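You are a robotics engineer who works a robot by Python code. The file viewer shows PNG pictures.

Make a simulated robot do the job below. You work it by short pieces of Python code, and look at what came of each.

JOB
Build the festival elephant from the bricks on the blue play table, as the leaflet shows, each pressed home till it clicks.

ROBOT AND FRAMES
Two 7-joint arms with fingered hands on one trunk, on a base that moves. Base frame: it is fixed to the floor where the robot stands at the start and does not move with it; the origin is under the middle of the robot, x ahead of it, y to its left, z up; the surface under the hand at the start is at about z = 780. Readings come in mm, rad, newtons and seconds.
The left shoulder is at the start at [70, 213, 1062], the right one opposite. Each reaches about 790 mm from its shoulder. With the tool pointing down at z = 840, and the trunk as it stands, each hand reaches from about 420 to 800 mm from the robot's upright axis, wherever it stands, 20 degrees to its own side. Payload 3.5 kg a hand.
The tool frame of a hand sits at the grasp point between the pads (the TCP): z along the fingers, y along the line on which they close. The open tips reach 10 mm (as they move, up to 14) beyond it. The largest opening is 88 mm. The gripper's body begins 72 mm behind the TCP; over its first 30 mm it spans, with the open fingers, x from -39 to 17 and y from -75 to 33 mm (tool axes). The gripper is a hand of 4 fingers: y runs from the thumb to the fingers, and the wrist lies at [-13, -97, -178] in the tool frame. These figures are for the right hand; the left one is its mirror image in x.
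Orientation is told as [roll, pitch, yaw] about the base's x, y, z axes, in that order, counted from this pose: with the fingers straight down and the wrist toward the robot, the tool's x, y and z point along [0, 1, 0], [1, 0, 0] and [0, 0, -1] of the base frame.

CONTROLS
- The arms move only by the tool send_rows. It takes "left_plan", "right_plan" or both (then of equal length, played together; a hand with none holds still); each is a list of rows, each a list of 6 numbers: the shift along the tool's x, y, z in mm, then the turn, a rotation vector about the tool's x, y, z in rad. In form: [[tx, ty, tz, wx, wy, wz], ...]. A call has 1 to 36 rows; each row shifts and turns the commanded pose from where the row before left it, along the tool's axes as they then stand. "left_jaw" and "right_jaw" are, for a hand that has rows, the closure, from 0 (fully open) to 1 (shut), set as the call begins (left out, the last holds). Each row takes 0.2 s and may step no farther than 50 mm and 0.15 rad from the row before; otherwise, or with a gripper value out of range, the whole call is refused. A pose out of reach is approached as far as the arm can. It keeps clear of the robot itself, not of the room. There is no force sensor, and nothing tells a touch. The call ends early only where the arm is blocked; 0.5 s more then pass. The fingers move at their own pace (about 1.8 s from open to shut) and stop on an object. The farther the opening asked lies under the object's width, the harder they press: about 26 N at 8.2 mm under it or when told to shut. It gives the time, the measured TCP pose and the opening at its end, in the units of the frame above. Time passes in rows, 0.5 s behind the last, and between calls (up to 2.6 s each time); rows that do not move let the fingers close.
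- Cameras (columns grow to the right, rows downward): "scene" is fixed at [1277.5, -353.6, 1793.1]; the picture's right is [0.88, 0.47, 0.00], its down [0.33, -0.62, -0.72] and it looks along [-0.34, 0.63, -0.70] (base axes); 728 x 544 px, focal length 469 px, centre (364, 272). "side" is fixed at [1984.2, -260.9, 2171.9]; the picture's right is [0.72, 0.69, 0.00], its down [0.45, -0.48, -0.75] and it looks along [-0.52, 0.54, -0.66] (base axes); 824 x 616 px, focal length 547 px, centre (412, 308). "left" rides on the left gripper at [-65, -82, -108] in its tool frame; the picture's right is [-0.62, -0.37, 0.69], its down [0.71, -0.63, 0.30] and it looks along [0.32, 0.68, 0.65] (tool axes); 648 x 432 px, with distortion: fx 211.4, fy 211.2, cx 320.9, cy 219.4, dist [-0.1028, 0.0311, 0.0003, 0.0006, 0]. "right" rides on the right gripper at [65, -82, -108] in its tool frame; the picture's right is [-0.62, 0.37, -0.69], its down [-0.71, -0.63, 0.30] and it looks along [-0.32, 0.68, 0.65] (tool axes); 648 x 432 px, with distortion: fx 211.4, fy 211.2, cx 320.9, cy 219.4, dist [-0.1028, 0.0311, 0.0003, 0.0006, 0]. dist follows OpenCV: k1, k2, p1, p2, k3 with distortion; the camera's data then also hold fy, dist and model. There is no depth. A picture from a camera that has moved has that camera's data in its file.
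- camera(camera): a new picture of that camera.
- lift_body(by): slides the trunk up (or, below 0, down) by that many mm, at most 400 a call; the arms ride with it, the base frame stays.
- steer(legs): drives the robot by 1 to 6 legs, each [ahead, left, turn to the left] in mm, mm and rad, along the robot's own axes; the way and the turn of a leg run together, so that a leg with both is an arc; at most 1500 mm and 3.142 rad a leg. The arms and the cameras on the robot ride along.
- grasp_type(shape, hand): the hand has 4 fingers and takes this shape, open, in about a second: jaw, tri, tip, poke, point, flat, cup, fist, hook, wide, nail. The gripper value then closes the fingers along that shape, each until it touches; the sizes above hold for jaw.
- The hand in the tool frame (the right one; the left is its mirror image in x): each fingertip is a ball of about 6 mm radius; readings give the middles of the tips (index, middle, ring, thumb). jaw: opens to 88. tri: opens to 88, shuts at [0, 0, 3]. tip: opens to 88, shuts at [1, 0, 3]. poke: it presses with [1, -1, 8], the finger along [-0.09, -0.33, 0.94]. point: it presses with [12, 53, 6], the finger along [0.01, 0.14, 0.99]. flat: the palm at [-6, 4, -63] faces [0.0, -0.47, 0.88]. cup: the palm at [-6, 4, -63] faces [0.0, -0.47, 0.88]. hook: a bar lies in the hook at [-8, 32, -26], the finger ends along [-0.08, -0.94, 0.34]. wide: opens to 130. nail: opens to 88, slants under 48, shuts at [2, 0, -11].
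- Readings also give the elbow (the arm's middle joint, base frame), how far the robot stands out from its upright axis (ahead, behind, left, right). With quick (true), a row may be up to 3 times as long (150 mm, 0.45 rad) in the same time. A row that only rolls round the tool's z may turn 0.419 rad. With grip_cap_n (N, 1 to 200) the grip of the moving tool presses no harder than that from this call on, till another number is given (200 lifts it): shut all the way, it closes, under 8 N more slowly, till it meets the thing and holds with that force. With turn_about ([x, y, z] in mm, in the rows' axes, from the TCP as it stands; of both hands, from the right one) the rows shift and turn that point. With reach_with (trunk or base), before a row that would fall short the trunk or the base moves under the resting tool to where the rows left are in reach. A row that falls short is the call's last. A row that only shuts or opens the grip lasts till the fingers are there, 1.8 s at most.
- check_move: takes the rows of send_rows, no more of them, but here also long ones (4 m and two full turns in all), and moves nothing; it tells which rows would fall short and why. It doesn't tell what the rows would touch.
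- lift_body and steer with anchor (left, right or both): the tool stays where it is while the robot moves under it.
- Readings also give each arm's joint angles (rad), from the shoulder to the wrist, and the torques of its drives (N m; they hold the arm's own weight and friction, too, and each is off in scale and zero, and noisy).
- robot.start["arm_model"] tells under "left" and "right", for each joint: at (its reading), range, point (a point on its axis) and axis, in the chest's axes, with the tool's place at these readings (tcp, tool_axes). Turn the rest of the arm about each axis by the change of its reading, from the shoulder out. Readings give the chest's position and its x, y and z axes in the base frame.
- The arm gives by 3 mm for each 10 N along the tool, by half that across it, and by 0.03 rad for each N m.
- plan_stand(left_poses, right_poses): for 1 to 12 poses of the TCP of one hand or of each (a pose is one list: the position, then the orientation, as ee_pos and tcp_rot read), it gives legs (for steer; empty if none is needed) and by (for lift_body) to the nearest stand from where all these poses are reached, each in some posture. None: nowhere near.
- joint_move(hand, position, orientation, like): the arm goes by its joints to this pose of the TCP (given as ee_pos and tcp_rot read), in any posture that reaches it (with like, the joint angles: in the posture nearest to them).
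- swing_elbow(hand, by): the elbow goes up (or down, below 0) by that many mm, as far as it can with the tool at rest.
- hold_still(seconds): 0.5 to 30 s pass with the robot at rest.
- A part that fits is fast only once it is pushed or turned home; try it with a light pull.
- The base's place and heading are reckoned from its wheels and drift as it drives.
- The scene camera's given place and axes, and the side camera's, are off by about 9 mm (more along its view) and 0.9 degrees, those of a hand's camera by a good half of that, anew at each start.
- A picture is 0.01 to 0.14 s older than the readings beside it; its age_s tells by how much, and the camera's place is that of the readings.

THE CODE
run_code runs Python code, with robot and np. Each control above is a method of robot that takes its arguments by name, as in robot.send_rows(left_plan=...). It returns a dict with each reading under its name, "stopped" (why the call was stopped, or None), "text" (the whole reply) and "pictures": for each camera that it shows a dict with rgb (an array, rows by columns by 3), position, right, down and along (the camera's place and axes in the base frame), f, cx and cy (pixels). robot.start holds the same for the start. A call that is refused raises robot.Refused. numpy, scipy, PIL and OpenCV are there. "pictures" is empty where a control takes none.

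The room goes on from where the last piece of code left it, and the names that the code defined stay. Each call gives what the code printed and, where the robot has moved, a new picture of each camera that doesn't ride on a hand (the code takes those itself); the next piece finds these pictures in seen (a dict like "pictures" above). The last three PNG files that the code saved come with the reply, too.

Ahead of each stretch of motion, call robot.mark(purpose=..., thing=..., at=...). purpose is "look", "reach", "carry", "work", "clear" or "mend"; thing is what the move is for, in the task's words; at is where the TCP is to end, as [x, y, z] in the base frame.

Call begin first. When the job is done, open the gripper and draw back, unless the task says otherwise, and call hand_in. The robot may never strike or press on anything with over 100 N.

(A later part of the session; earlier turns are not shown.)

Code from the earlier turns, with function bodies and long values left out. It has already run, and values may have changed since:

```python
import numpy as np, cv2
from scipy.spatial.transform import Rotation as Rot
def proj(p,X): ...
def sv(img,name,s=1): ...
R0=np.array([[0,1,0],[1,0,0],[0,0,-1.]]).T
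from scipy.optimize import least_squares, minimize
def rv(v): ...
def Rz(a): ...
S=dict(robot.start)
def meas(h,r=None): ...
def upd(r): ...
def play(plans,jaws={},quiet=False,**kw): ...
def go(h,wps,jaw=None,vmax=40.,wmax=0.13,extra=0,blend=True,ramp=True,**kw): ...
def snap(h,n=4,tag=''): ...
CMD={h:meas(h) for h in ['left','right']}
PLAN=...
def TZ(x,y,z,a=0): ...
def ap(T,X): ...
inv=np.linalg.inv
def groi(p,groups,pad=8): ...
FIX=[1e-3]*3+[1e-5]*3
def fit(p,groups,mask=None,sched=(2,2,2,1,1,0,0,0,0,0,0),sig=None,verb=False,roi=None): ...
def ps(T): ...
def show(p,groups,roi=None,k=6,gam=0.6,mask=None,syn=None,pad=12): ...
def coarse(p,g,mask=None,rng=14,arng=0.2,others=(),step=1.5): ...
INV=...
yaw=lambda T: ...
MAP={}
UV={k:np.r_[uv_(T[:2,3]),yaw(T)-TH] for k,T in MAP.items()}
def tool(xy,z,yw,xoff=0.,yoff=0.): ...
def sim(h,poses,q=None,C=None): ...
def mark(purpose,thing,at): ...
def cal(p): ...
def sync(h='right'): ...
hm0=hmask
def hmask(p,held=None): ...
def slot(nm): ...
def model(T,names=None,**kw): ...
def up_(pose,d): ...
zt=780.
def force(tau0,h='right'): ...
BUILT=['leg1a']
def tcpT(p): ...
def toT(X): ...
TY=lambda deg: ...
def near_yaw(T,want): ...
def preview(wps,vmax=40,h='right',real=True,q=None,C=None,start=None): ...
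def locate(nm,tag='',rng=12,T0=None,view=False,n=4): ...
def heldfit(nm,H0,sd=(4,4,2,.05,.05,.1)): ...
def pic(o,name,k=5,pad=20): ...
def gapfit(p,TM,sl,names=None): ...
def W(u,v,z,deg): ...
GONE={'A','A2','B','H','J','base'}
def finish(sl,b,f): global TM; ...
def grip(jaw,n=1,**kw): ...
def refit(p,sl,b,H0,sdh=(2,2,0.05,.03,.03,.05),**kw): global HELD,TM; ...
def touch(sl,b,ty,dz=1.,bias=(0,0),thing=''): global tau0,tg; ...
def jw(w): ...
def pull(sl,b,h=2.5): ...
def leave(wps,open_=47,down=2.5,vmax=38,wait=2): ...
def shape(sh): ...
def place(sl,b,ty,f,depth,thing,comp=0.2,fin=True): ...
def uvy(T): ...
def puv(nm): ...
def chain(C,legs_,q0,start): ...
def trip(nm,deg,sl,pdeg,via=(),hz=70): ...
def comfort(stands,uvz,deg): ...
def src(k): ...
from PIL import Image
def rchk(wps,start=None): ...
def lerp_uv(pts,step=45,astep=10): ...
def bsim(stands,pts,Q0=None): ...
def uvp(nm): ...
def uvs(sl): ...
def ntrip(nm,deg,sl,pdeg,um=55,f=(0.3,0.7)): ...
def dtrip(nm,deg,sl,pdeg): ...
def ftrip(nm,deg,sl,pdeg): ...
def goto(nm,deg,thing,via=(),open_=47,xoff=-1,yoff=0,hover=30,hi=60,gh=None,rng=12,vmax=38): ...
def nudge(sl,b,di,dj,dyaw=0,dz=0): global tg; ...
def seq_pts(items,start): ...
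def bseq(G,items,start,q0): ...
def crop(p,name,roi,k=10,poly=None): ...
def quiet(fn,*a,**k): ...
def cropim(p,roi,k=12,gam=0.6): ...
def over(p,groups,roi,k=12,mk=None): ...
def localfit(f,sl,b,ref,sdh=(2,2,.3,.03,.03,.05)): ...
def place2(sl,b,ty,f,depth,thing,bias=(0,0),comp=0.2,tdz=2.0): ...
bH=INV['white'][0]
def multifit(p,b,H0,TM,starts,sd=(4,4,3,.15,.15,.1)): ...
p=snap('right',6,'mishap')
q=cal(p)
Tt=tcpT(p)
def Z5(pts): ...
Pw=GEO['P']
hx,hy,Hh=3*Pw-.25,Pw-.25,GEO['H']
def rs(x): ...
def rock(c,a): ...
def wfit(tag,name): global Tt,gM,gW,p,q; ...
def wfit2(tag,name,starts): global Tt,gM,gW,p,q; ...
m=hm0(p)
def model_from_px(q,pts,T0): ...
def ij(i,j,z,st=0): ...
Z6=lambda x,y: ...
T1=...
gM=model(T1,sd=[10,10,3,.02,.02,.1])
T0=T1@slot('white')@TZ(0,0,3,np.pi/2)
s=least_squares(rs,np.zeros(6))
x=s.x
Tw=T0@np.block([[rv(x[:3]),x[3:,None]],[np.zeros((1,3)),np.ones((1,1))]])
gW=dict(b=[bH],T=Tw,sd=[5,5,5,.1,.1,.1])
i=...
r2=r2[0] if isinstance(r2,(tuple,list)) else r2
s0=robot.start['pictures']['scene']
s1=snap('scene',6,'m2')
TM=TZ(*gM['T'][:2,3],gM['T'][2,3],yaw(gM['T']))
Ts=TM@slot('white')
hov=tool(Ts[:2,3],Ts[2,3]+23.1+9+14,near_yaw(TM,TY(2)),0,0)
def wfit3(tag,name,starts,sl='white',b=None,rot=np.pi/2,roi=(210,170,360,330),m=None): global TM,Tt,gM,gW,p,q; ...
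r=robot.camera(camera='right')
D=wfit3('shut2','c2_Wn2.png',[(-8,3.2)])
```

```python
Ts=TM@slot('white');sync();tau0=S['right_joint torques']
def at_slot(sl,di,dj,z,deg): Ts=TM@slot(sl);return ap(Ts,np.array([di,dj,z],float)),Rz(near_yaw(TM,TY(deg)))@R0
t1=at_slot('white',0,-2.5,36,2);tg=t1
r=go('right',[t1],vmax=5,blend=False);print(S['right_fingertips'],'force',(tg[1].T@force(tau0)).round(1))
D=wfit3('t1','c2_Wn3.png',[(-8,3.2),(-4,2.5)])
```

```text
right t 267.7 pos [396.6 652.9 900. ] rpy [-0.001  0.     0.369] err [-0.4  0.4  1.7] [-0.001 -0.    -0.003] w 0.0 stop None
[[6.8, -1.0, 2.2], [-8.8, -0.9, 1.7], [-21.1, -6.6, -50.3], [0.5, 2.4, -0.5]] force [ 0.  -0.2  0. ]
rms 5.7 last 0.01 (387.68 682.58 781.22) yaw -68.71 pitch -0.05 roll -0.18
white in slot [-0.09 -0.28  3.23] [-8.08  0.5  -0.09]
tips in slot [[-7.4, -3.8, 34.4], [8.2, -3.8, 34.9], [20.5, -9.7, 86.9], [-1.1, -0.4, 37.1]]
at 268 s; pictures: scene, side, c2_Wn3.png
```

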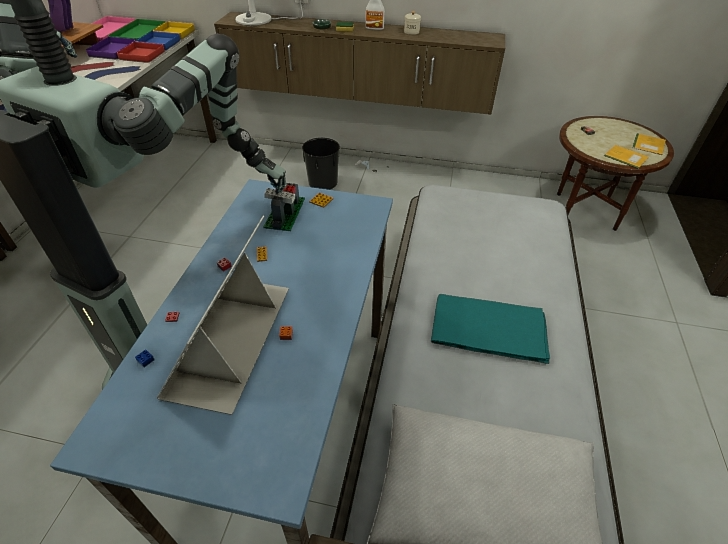

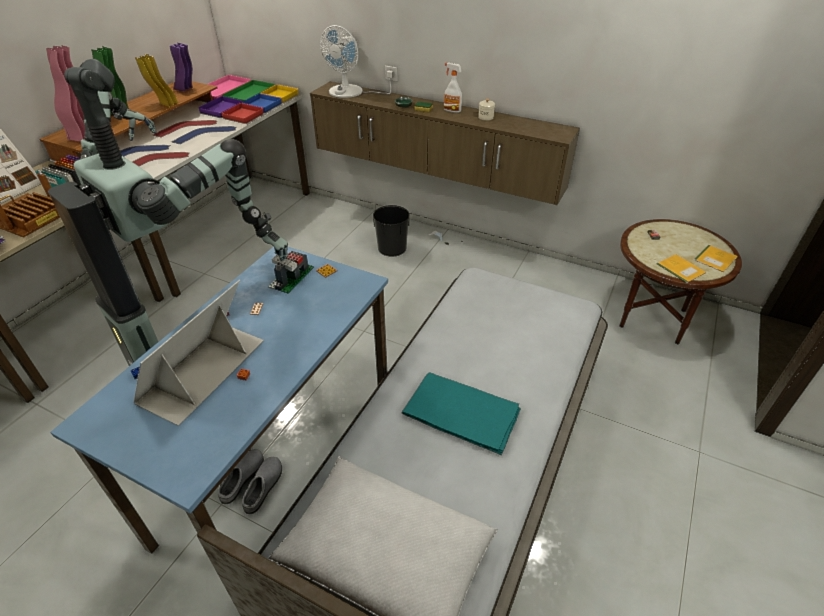

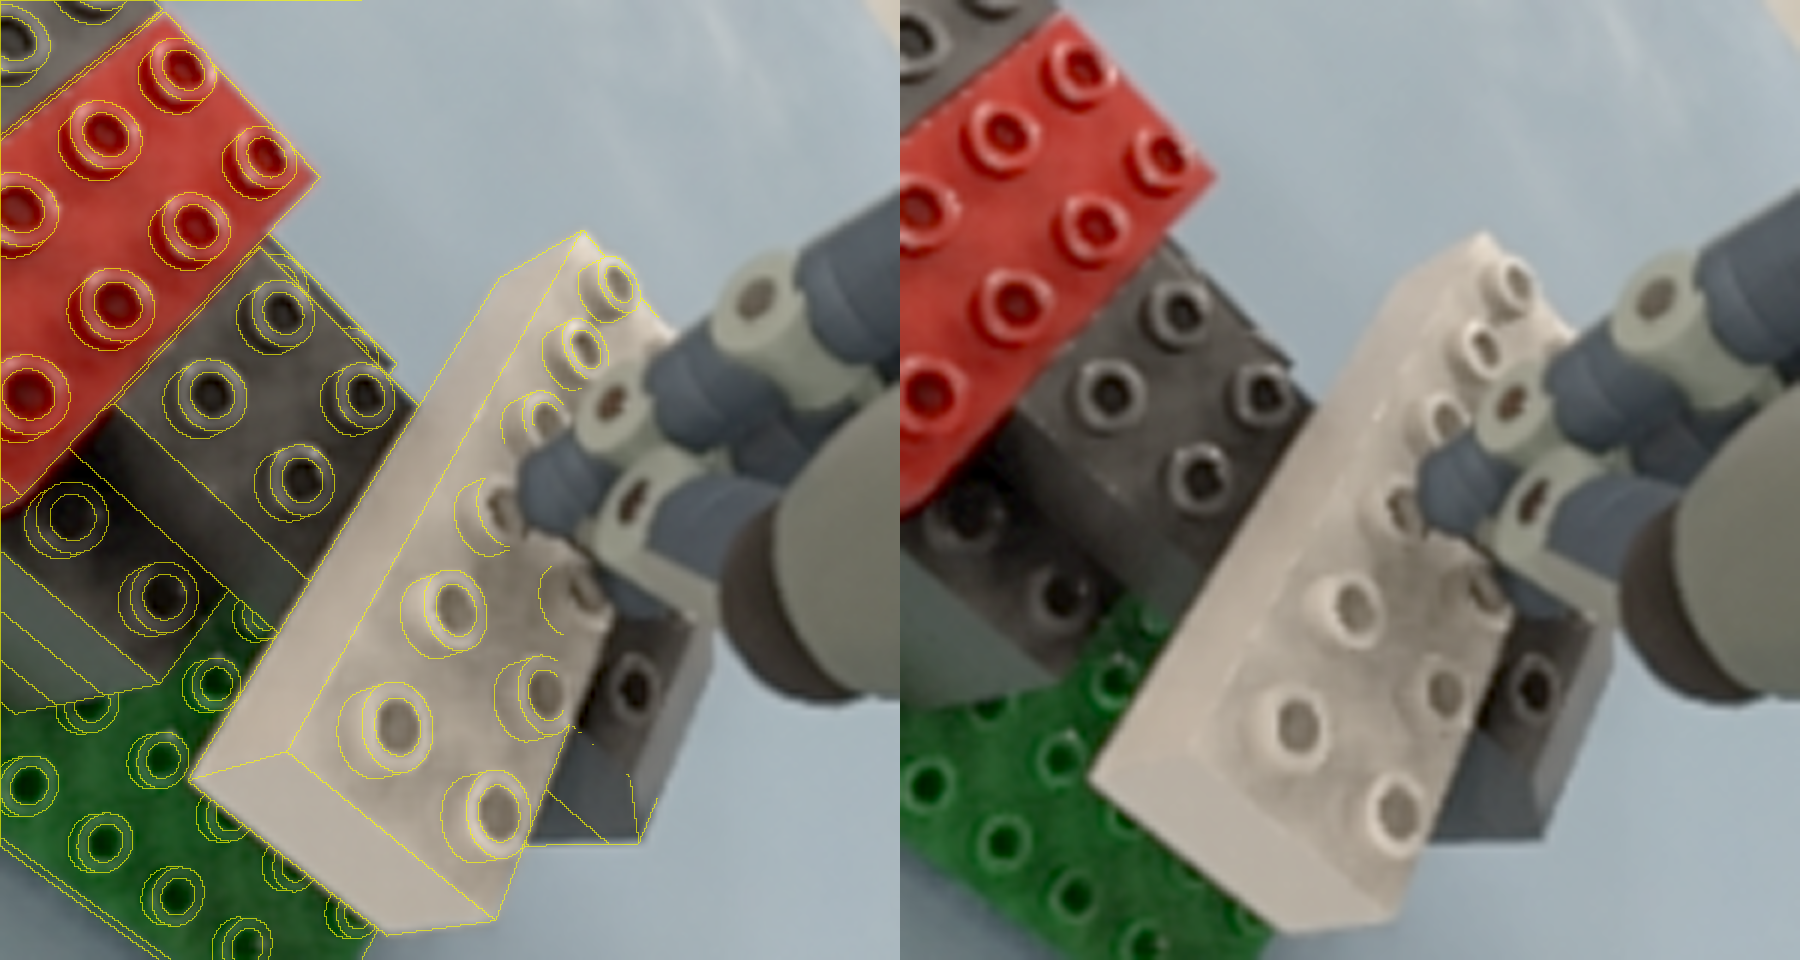

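```python
def toppress(d,comp=0.2,step=3.):
    c=CMD['right'];n=int(np.ceil(d/step));P=[(c[0]+[0,0,-z]-c[1][:,1]*comp*z,c[1]) for z in np.linspace(0,d,n+1)[1:]]
    r=play({'right':P});print(S['right_fingertips'],'force',(tg[1].T@force(tau0)).round(1))
toppress(14)
D=wfit3('t2','c2_Wn4.png',[(-8,3.2),(-4,1.5),(0,0)])
```

```text
right t 269.7 pos [393.9 650.9 896.1] rpy [-0.002 -0.008  0.366] err [-0.5 -0.6 11.8] [ 0.001 -0.008 -0.006] w 0.0 stop None
[[8.4, -1.1, 3.5], [-7.3, 0.4, 2.1], [-20.9, -4.9, -51.4], [0.1, 0.6, 0.0]] force [ -3.   -4.1 -31.7]
rms 5.4 last 0.01 (387.48 681.32 782.79) yaw -68.80 pitch -0.02 roll -0.13
white in slot [-0.12 -0.19  0.51] [0.13 0.03 0.09]
tips in slot [[-9.3, -6.3, 27.6], [6.4, -4.9, 29.1], [19.9, -10.8, 82.5], [-1.0, -4.7, 31.2]]
at 270 s; pictures: scene, side, c2_Wn4.png
```

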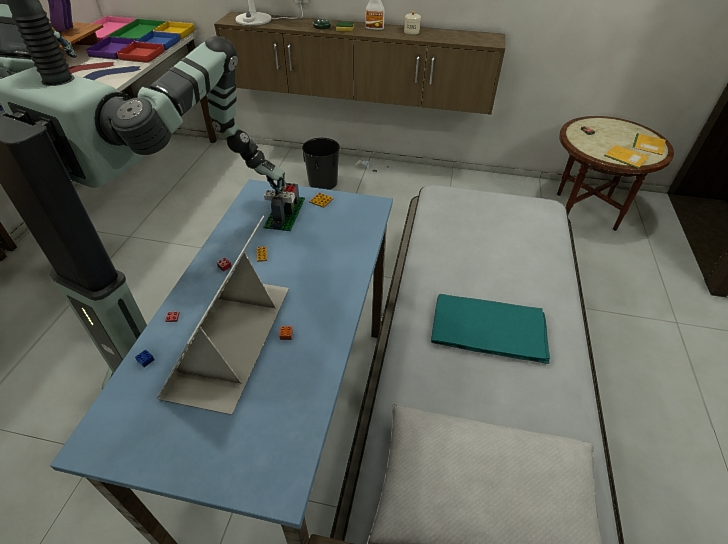

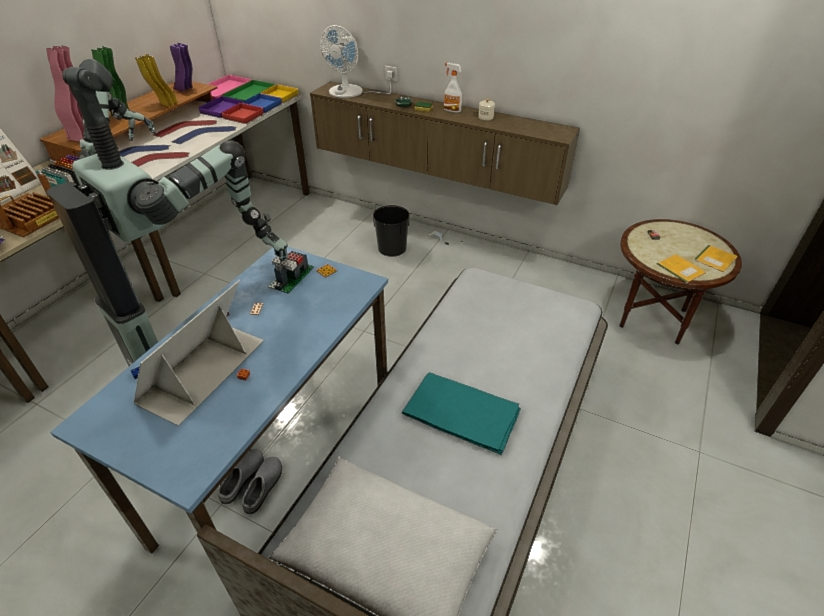

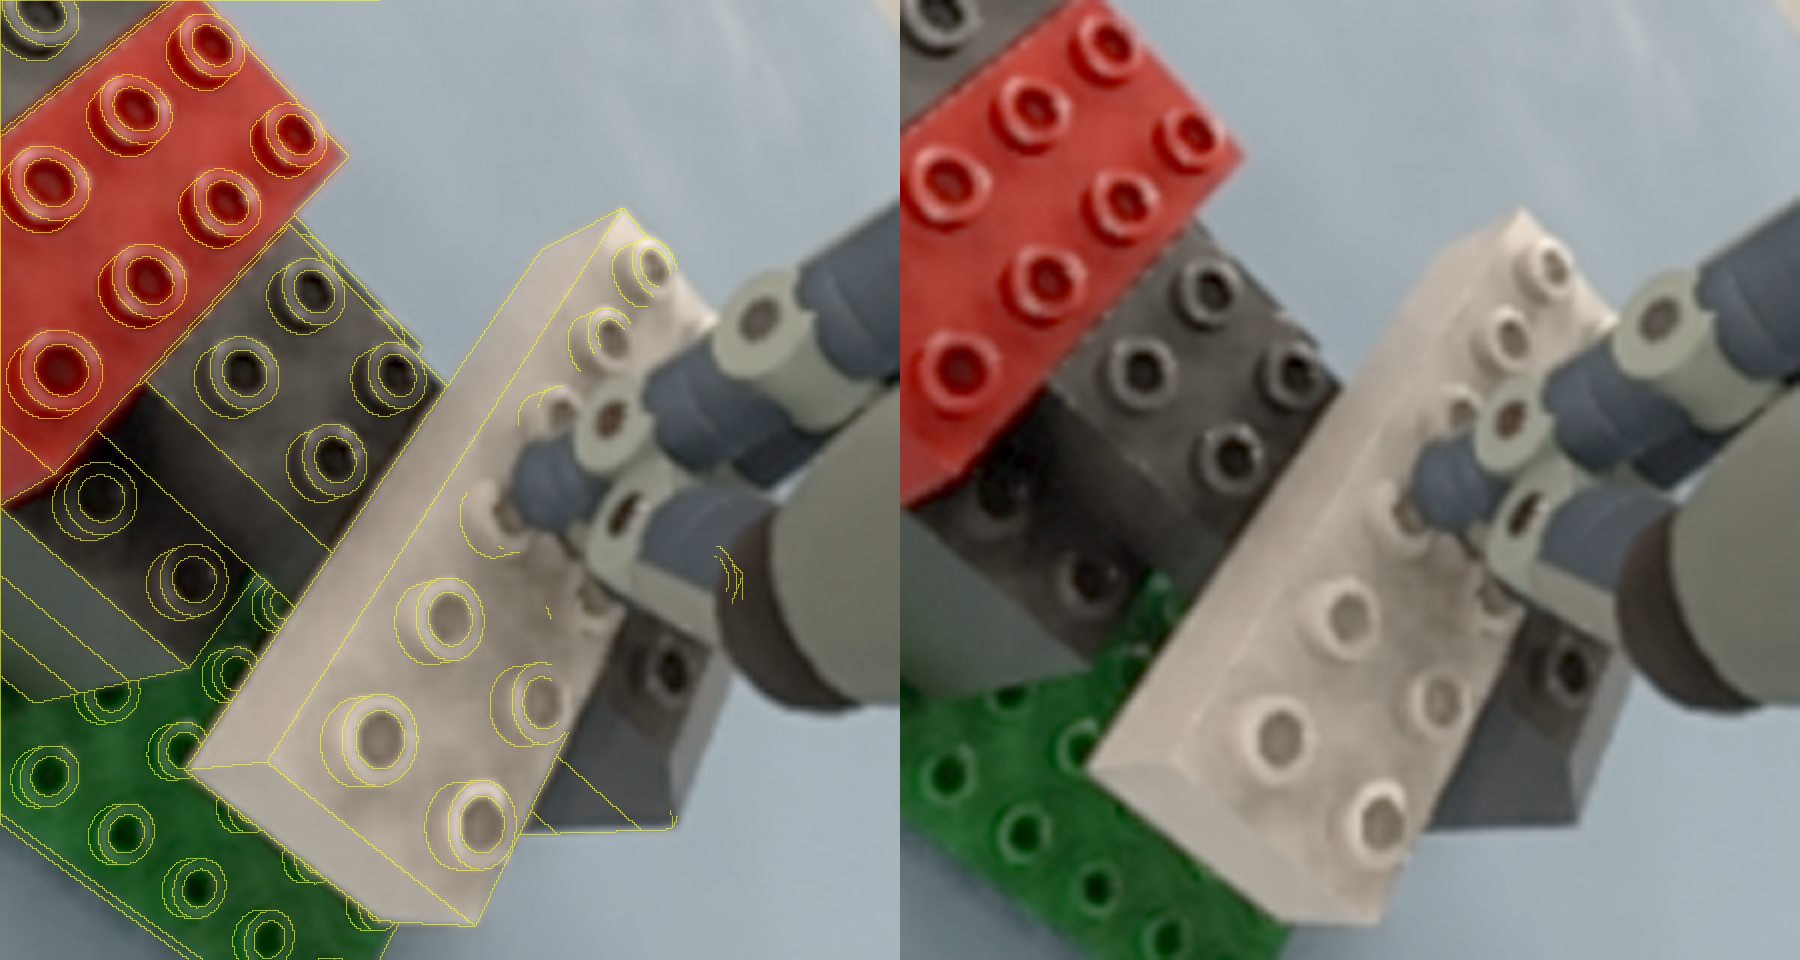

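```python
D=gapfit(p,TM,'white')
D2=gapfit(p,TM,'red24',BUILT+['white']);D2=gapfit(p,TM,'rump',BUILT+['white'])
print(INV['yel24'][0],toT(MAP['yel24'][:3,3]),np.degrees(yaw(MAP['yel24'])-TY(0)))
```

```text
gap of white: -0.05 mm, tilt -0.00 0.23
gap of red24: -0.07 mm, tilt -0.06 0.23
gap of rump: 0.18 mm, tilt 0.12 0.00
{'nx': 4, 'ny': 2, 'h': 0.3333333333333333, 'slope': 0, 'T': array([[1., 0., 0., 0.],
       [0., 1., 0., 0.],
       [0., 0., 1., 0.],
       [0., 0., 0., 1.]]), 'studs': True, 'hmm': None} [201.3878385  722.92151624 780.        ] 112.35526123003697
at 270 s; pictures: none, as the robot has not moved
```

```python
BUILT.append('white');TM=TZ(*TM[:2,3],zt,yaw(TM))
def d_model(X,TM_=None):
    Y=ap(inv(TM if TM_ is None else TM_),X);d=np.full(len(Y),1e9)
    for n in BUILT:
        i0,i1,j0,j1,z,h,k=PLAN[n];lo=np.array([(i0-6)*15.8,(j0-3)*15.8,6.3+z*18.96]);hi=np.array([(i1-6)*15.8,(j1-3)*15.8,6.3+(z+h)*18.96+4.15])
        d=np.minimum(d,np.linalg.norm(np.maximum(np.maximum(lo-Y,Y-hi),0),axis=1))
    return d
def mclear(ss): return [int((d_model(o_['X'])-o_['r']).min()) for o_ in ss]
c=meas('right');g=tool(MAP['yel24'][:2,3],zt+9,near_yaw(MAP['yel24'],TY(-68)),0)
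wpY=[(np.r_[c[0][:2],925],CMD['right'][1]),W(203,790,915,-48),up_(g,62),up_(g,28)];ss=preview(wpY);print(mclear(ss))
ss2=sim('right',[g],ss[-1]['q']);print(mclear(ss2),ss2[0]['leaf'],ss2[0]['self'],ss2[0]['q'].round(2))
X=ss2[0]['X'];k=(d_model(X)-ss2[0]['r']).argmin();print(ap(inv(np.block([[g[1],g[0][:,None]],[np.zeros((1,3)),np.ones((1,1))]])),X[k]).round(),ss2[0]['r'][k])
```

```text
rows 13 e 0 leaf 52 self 55 q [ 1.63  0.4   0.35  1.89  0.9  -0.15  2.21] q4max 2.05 worst leaf (53, 4) lowest arm z 955
every row is in reach
[7, 28, 27, 27, 28, 29, 34, 43, 53, 67, 68, 46, 38]
[24] 58.316802535581175 91.70811080790452 [ 1.54  0.38  0.35  1.79  0.87 -0.14  2.2 ]
[  65.  -82. -108.] 20.0
at 270 s; pictures: scene, side
```

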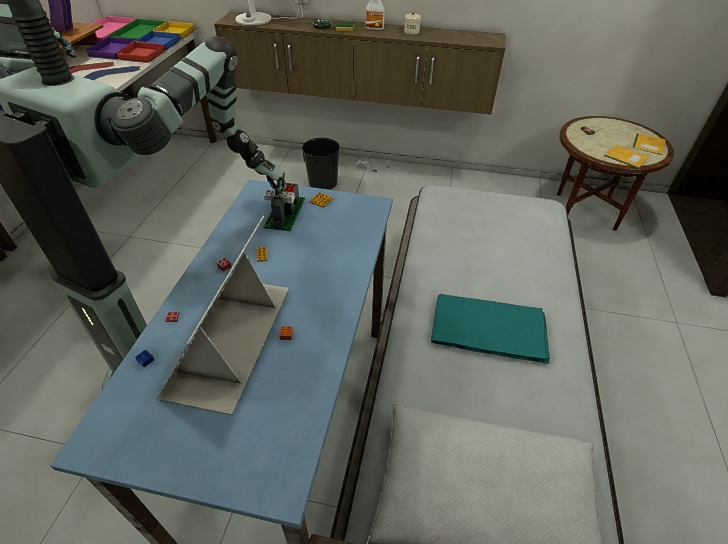

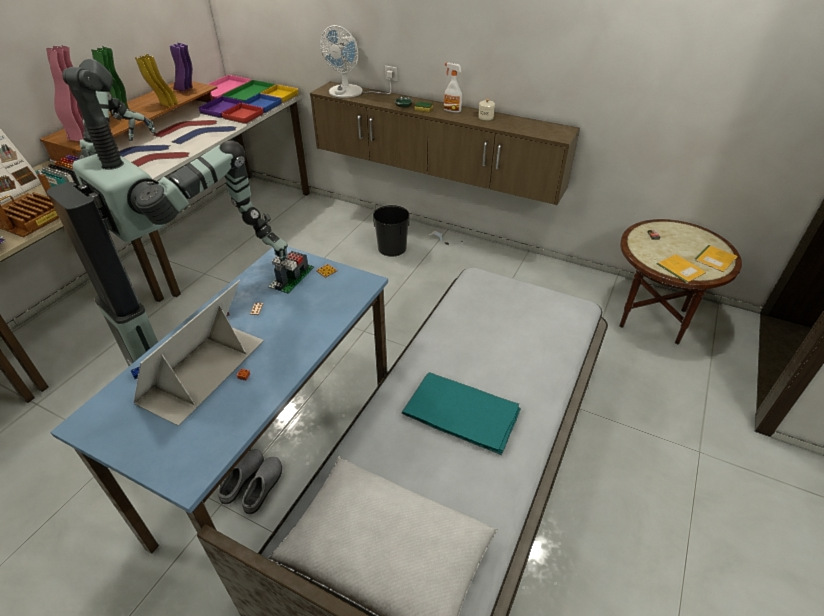

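```python
mark('clear','white 2x6 brick (ears)',wpY[0][0]);r=go('right',[wpY[0]],vmax=25,ramp=False)
o=goto('yel24',-68,'yellow 2x4 plate',via=[W(203,790,915,-48)],open_=76,xoff=0,gh=9,hover=24,hi=60)
pic(o,'c2_Ya.png');sv(o['p']['rgb'],'c2_Ya_full.png');print(S['right_fingertips'])
```

```text
right t 270.8 pos [392.7 650.6 927.3] rpy [ 0.001 -0.001  0.368] err [-1.2 -0.3  2.3] [ 0.001 -0.001 -0.004] w 0.0 stop None
rows 12 e 0 leaf 52 self 54 q [ 1.62  0.39  0.35  1.9   0.89 -0.14  2.23] q4max 2.07 worst leaf (54, 4) lowest arm z 951
every row is in reach
right t 274.4 pos [458.7 471.9 815.1] rpy [ 0.    -0.002 -0.843] err [-0.3 -0.4  2.1] [-0.001 -0.001  0.002] w 76.1 stop None
[1.628, 0.391, 0.344, 1.911, 0.892, -0.134, 2.236]
139 yel24 (458.70 468.09 780.44) yaw 131.49 pitch -0.06 roll -0.13 rms 5.6 last 0.02
  in tool (-2.53 2.77 34.67) yaw -89.79 pitch 0.17 roll 179.87
[[7.7, 44.0, 2.4], [-7.8, 44.0, 4.6], [-21.2, -5.6, -46.7], [0.9, -44.5, 2.0]]
at 274 s; pictures: scene, side, c2_Ya.png, c2_Ya_full.png
```

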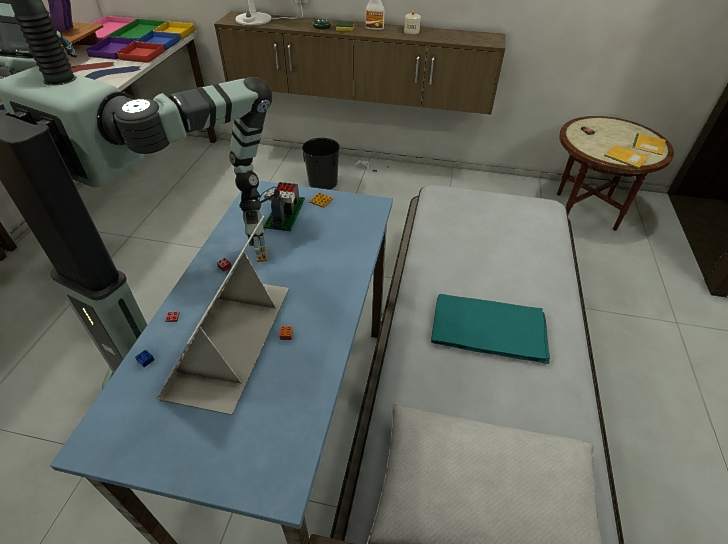

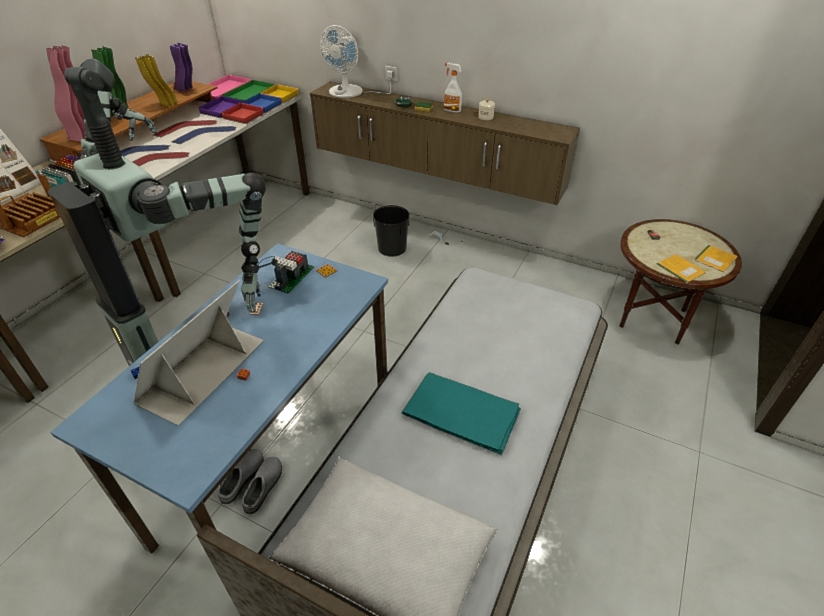

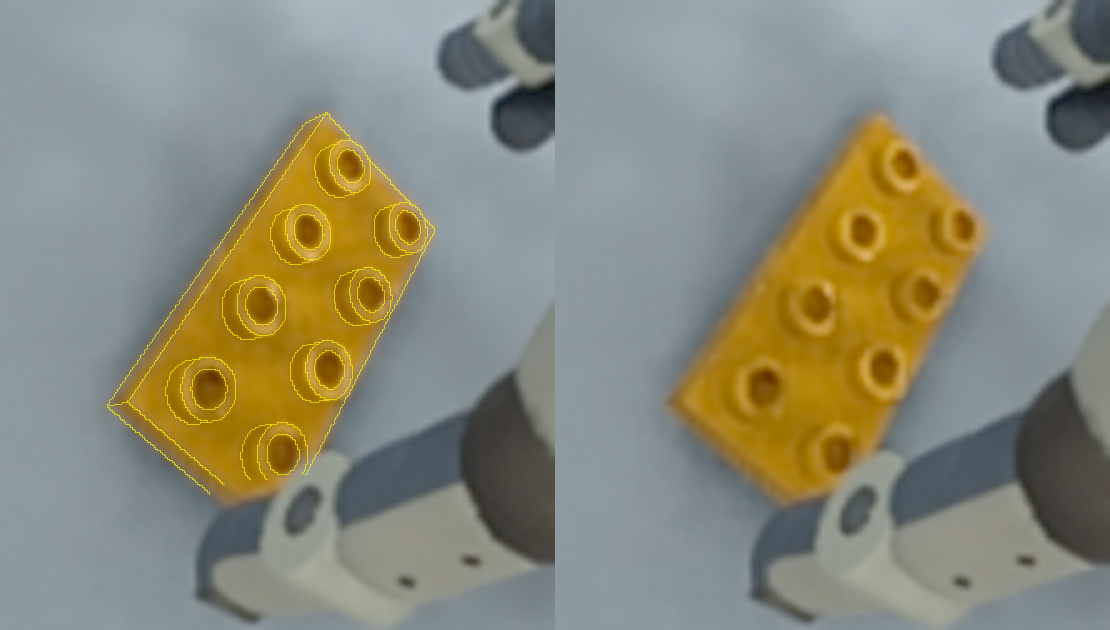

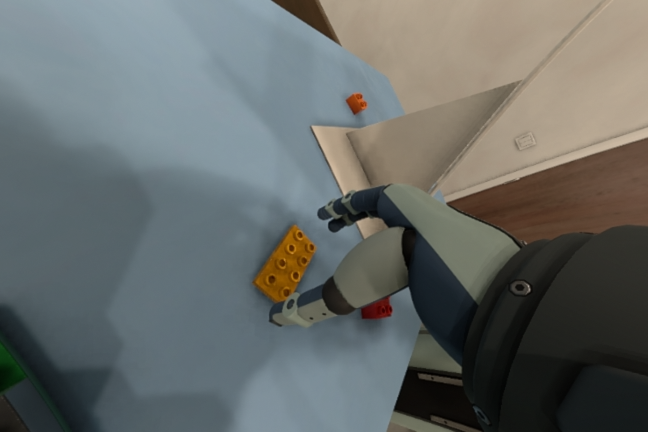

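```python
def down_plate(nm,o,deg,gh=7.8,open_=72,xoff=0,yoff=0):
    global tau0,tg
    T=o['T'];sync();tau0=S['right_joint torques'];tg=tool(T[:2,3],T[2,3]+gh,near_yaw(T,TY(deg)),xoff,yoff)
    r=go('right',[up_(tg,13),up_(tg,4),tg],jaw=jw(open_),vmax=9);print('force',(tg[1].T@force(tau0)).round(1),S['right_fingertips'])
    return locate(nm,rng=5)
o=down_plate('yel24',o,-68);pic(o,'c2_Yb.png')
```

```text
right t 275.8 pos [456.8 468.1 790.3] rpy [-0.001 -0.002 -0.851] err [-1.9  0.   2.1] [-0.002 -0.001 -0.004] w 72.5 stop None
force [ -0.8  -1.6 -12. ] [[7.0, 42.3, 2.6], [-8.0, 40.9, 3.5], [-21.2, -5.6, -46.7], [-0.4, -43.7, 1.3]]
140 yel24 (457.77 467.15 781.27) yaw 131.58 pitch -0.46 roll 0.24 rms 5.5 last 0.00
  in tool (0.11 1.34 9.03) yaw -90.33 pitch 0.57 roll -179.82
at 276 s; pictures: scene, side, c2_Yb.png
```

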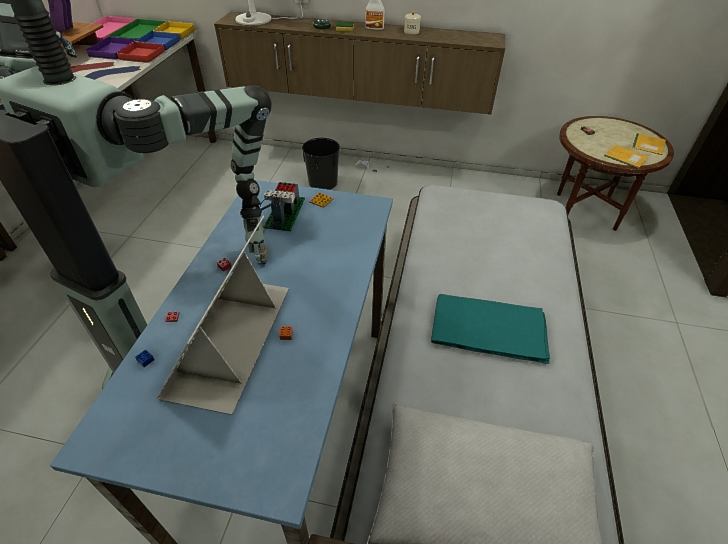

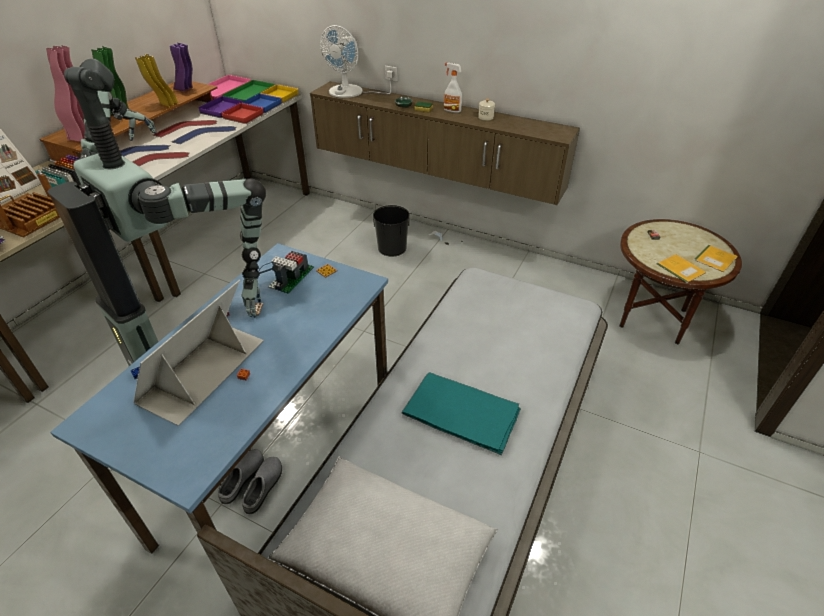

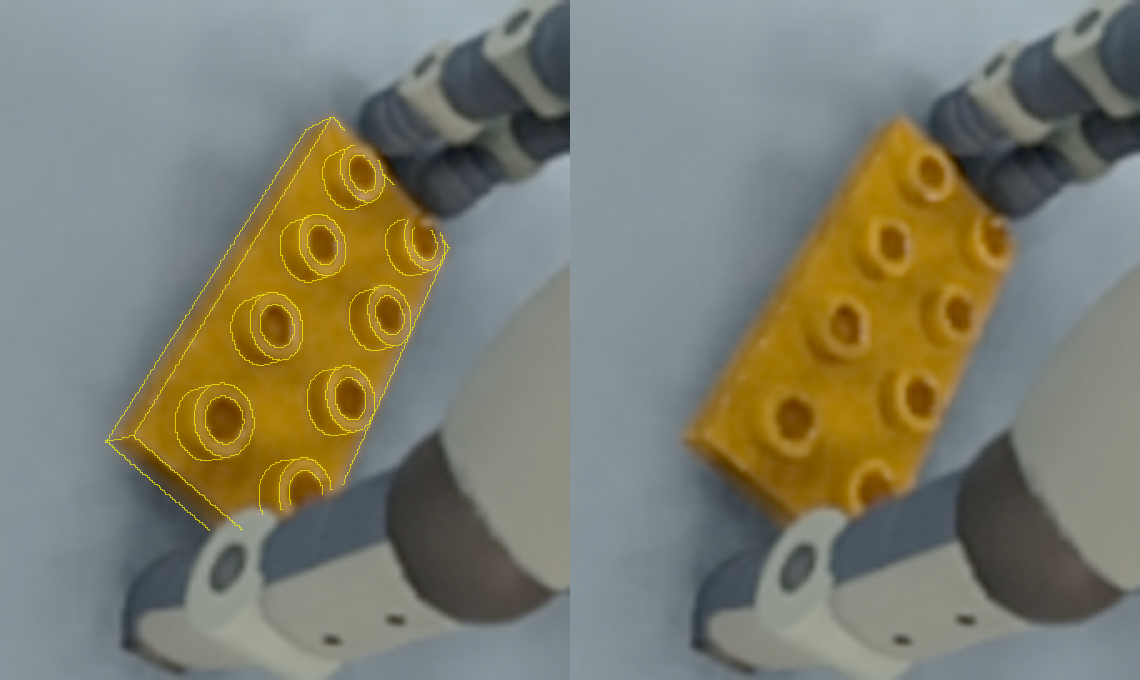

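```python
Hp=inv(tcpT(o['p']))@o['T']
r=play({'right':[up_(CMD['right'],0.4)]*3},{'right':1.0},grip_cap_n=10);print(S['right_fingertips'])
HELD,oh=heldfit('yel24',Hp);bH=INV['yel24'][0];GONE.add('yel24');pic(oh,'c2_Yc.png')
```

```text
right t 276.9 pos [459.3 467.8 788.9] rpy [-0.001 -0.005 -0.853] err [ 0.6 -0.3  0.3] [-0.004 -0.003 -0.006] w 63.7 stop None
[[7.5, 36.1, 3.3], [-6.4, 35.9, 2.7], [-21.2, -5.6, -46.7], [0.3, -39.8, 2.9]]
held (0.30 -0.75 8.77) yaw -90.98 pitch 0.78 roll -179.95 rms 5.7 [0.05 0.31 0.3 ]
at 277 s; pictures: scene, side, c2_Yc.png
```

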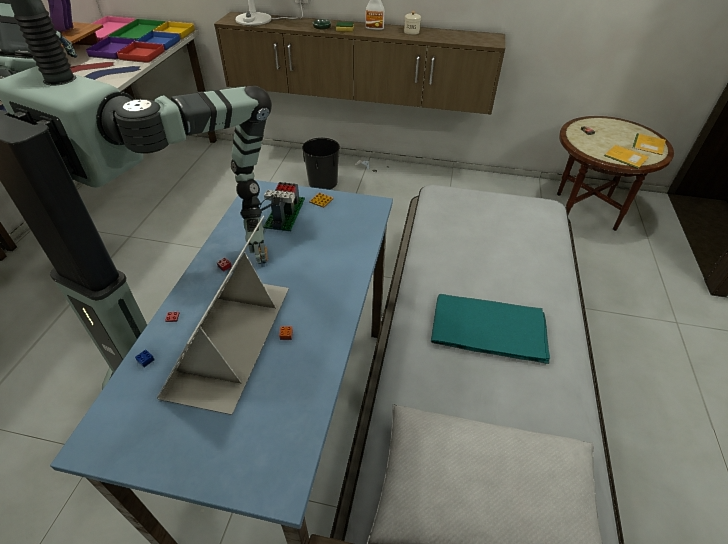

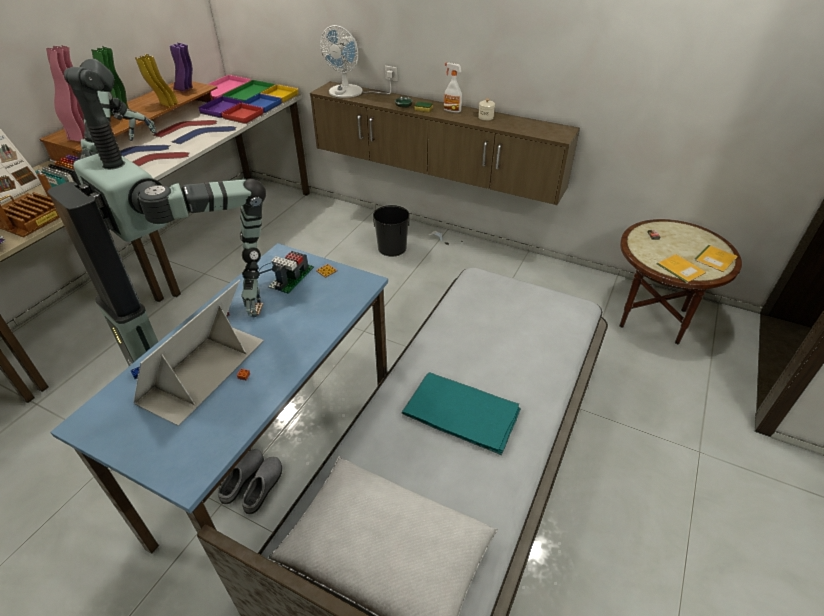

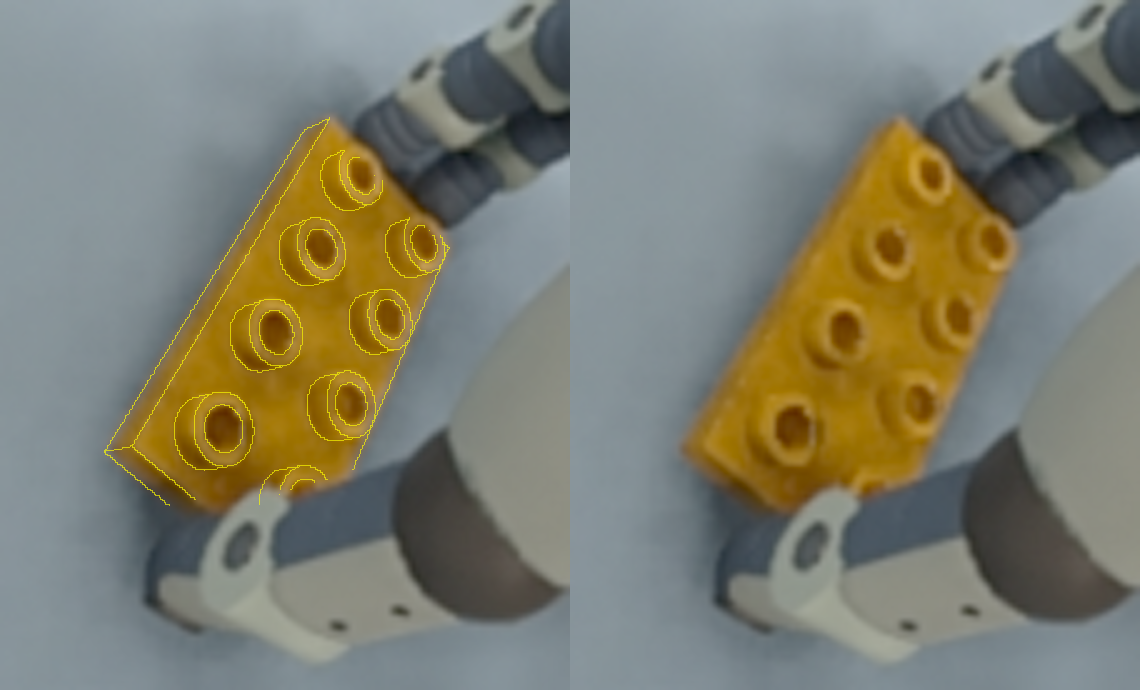

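```python
mark('carry','yellow 2x4 plate',(TM@slot('yel24'))[:3,3]+[0,0,9])
c=CMD['right'];r=play({'right':[up_(c,5),up_(c,13)]});print(S['right_fingertips'])
HELD,oh=heldfit('yel24',HELD);pic(oh,'c2_Yd.png');crop(oh['p'] if 'p' in oh else snap('right',3,'x'),'c2_thumb72.png',(250,250,350,340))
```

```text
right t 277.8 pos [457.9 468.3 800.7] rpy [ 0.     0.005 -0.853] err [-0.8  0.2 -0.9] [ 0.004  0.003 -0.006] w 41.0 stop None
[[6.9, 27.3, 4.3], [-8.3, 25.9, 2.1], [-21.3, -6.1, -50.0], [-0.2, -23.5, 1.9]]
held (-0.51 0.07 20.78) yaw -88.27 pitch -0.15 roll 179.49 rms 4.6 [0.07 0.33 0.35]
at 279 s; pictures: scene, side, c2_Yd.png, c2_thumb72.png
```

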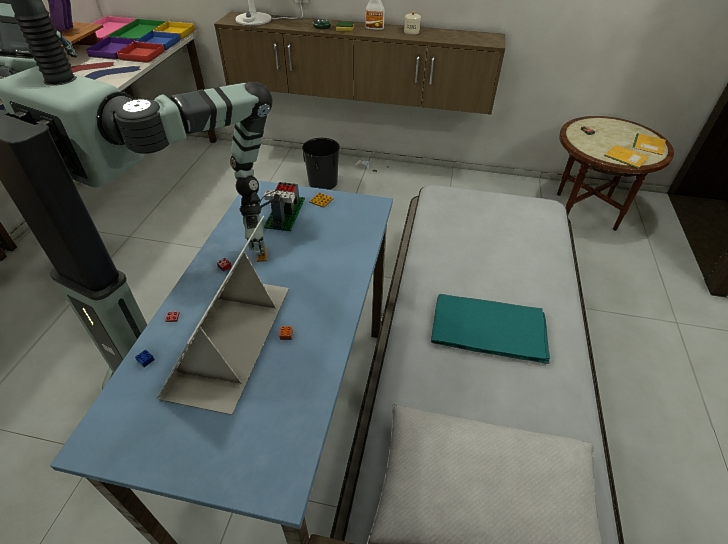

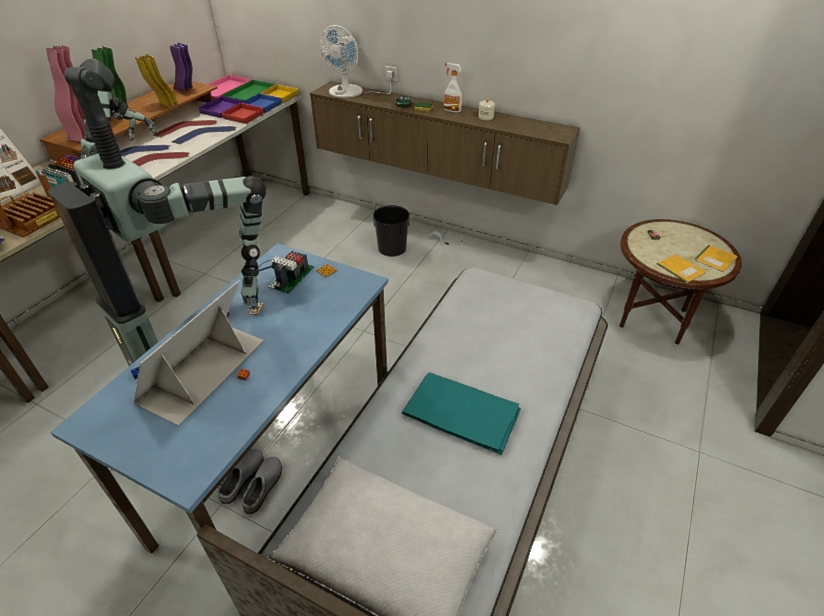

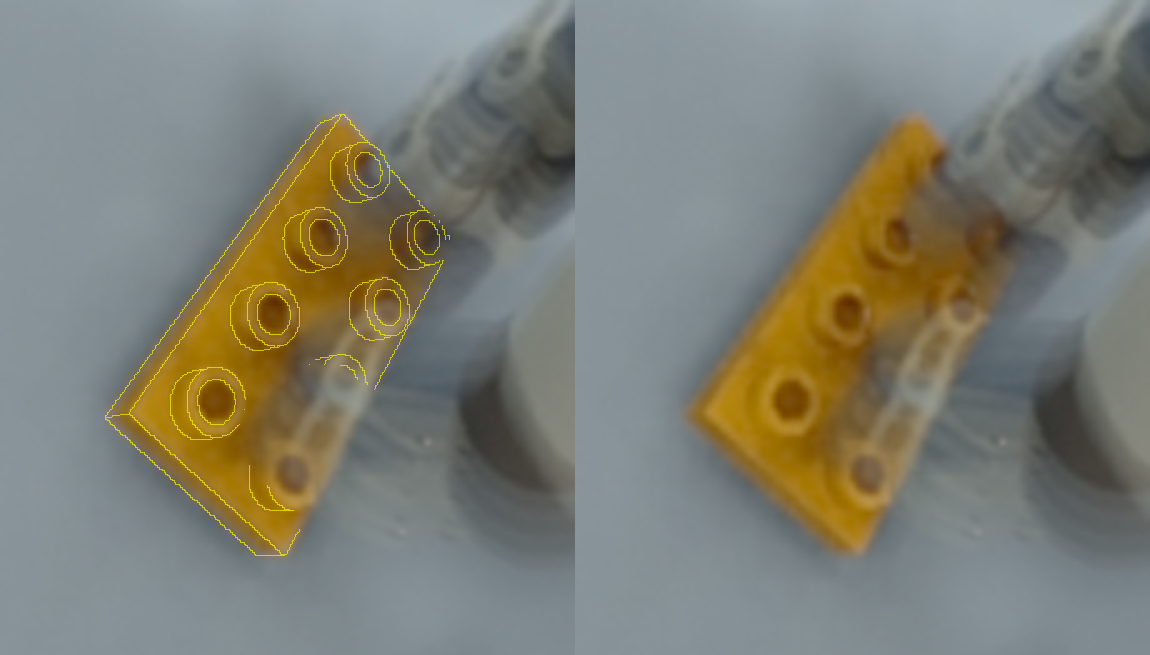

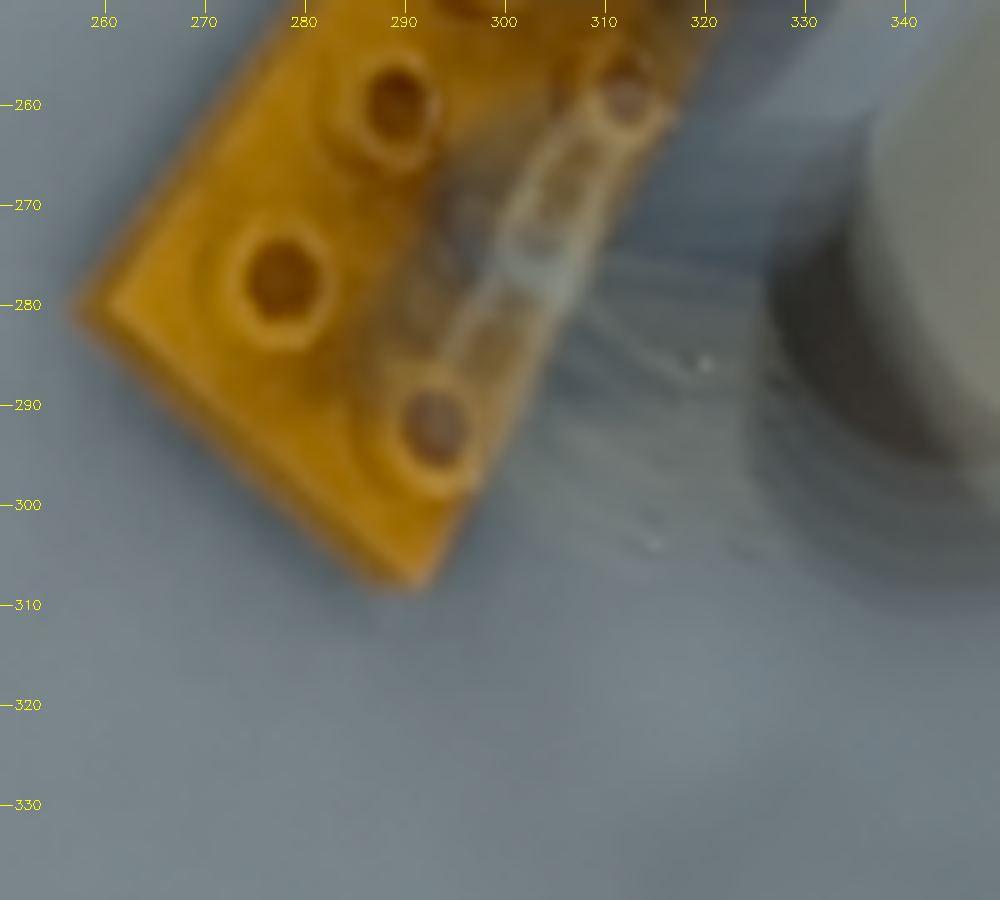

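```python
r=robot.camera(camera='right');o=locate('yel24',T0=tcpT(oh['p'])@HELD,rng=4);c=CMD['right'];m_=meas('right')
g=tool(o['T'][:2,3],0,near_yaw(o['T'],TY(-68)),0,-1.5);g=(np.r_[(c[0]+g[0]-m_[0])[:2],788.9],g[1]@m_[1].T@c[1]);tg=g
mark('mend','yellow 2x4 plate: grip anew',g[0]);tau0=S['right_joint torques']
P=[up_(c,3)]*1+[up_(g,15.5)]*6+[up_(g,9),up_(g,3.5),g]
r=play({'right':P},{'right':jw(72)},grip_cap_n=200);print('force',(tg[1].T@force(tau0)).round(1),S['right_fingertips'])
o=locate('yel24',rng=4,T0=o['T'])
if abs(o['tool'][1,3]+1.5)<2.5 and o['tool'][2,3]<9.9 and S['right_width']>68:
    r=grip(1.0,2);print('force',(tg[1].T@force(tau0)).round(1),S['right_fingertips'])
    HELD,oh=heldfit('yel24',o['tool']);pic(oh,'c2_Ye.png')
```

```text
143 yel24 (457.35 467.42 779.09) yaw 129.27 pitch -0.22 roll -0.40 rms 8.7 last 0.02
  in tool (-0.99 0.41 21.61) yaw -88.14 pitch -0.07 roll 179.59
right t 281.6 pos [458.9 466.4 790.1] rpy [ 0.    -0.006 -0.878] err [-0.2  0.3  1.2] [-0.001 -0.001  0.001] w 70.2 stop None
force [ 0.8 -0.1 -3.8] [[8.2, 42.2, 2.8], [-7.3, 41.4, 3.2], [-20.8, -6.2, -46.3], [-0.3, -42.8, 2.3]]
144 yel24 (457.80 467.55 780.92) yaw 129.37 pitch -0.23 roll 0.06 rms 5.8 last 0.01
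  in tool (-0.11 -1.64 9.17) yaw -89.67 pitch 0.58 roll -179.94
right t 282.7 pos [458.7 465.9 790. ] rpy [-0.002 -0.005 -0.876] err [-0.4 -0.2  1.1] [-0.001  0.002  0.003] w 56.9 stop None
force [ 0.5 -0.   1.6] [[8.1, 35.8, 3.4], [-6.8, 36.0, 2.4], [-20.8, -6.2, -46.3], [0.3, -35.9, 1.8]]
held (0.28 0.45 8.95) yaw -90.45 pitch 0.79 roll -179.76 rms 4.6 [0.05 0.31 0.3 ]
at 283 s; pictures: scene, side, c2_Ye.png
```

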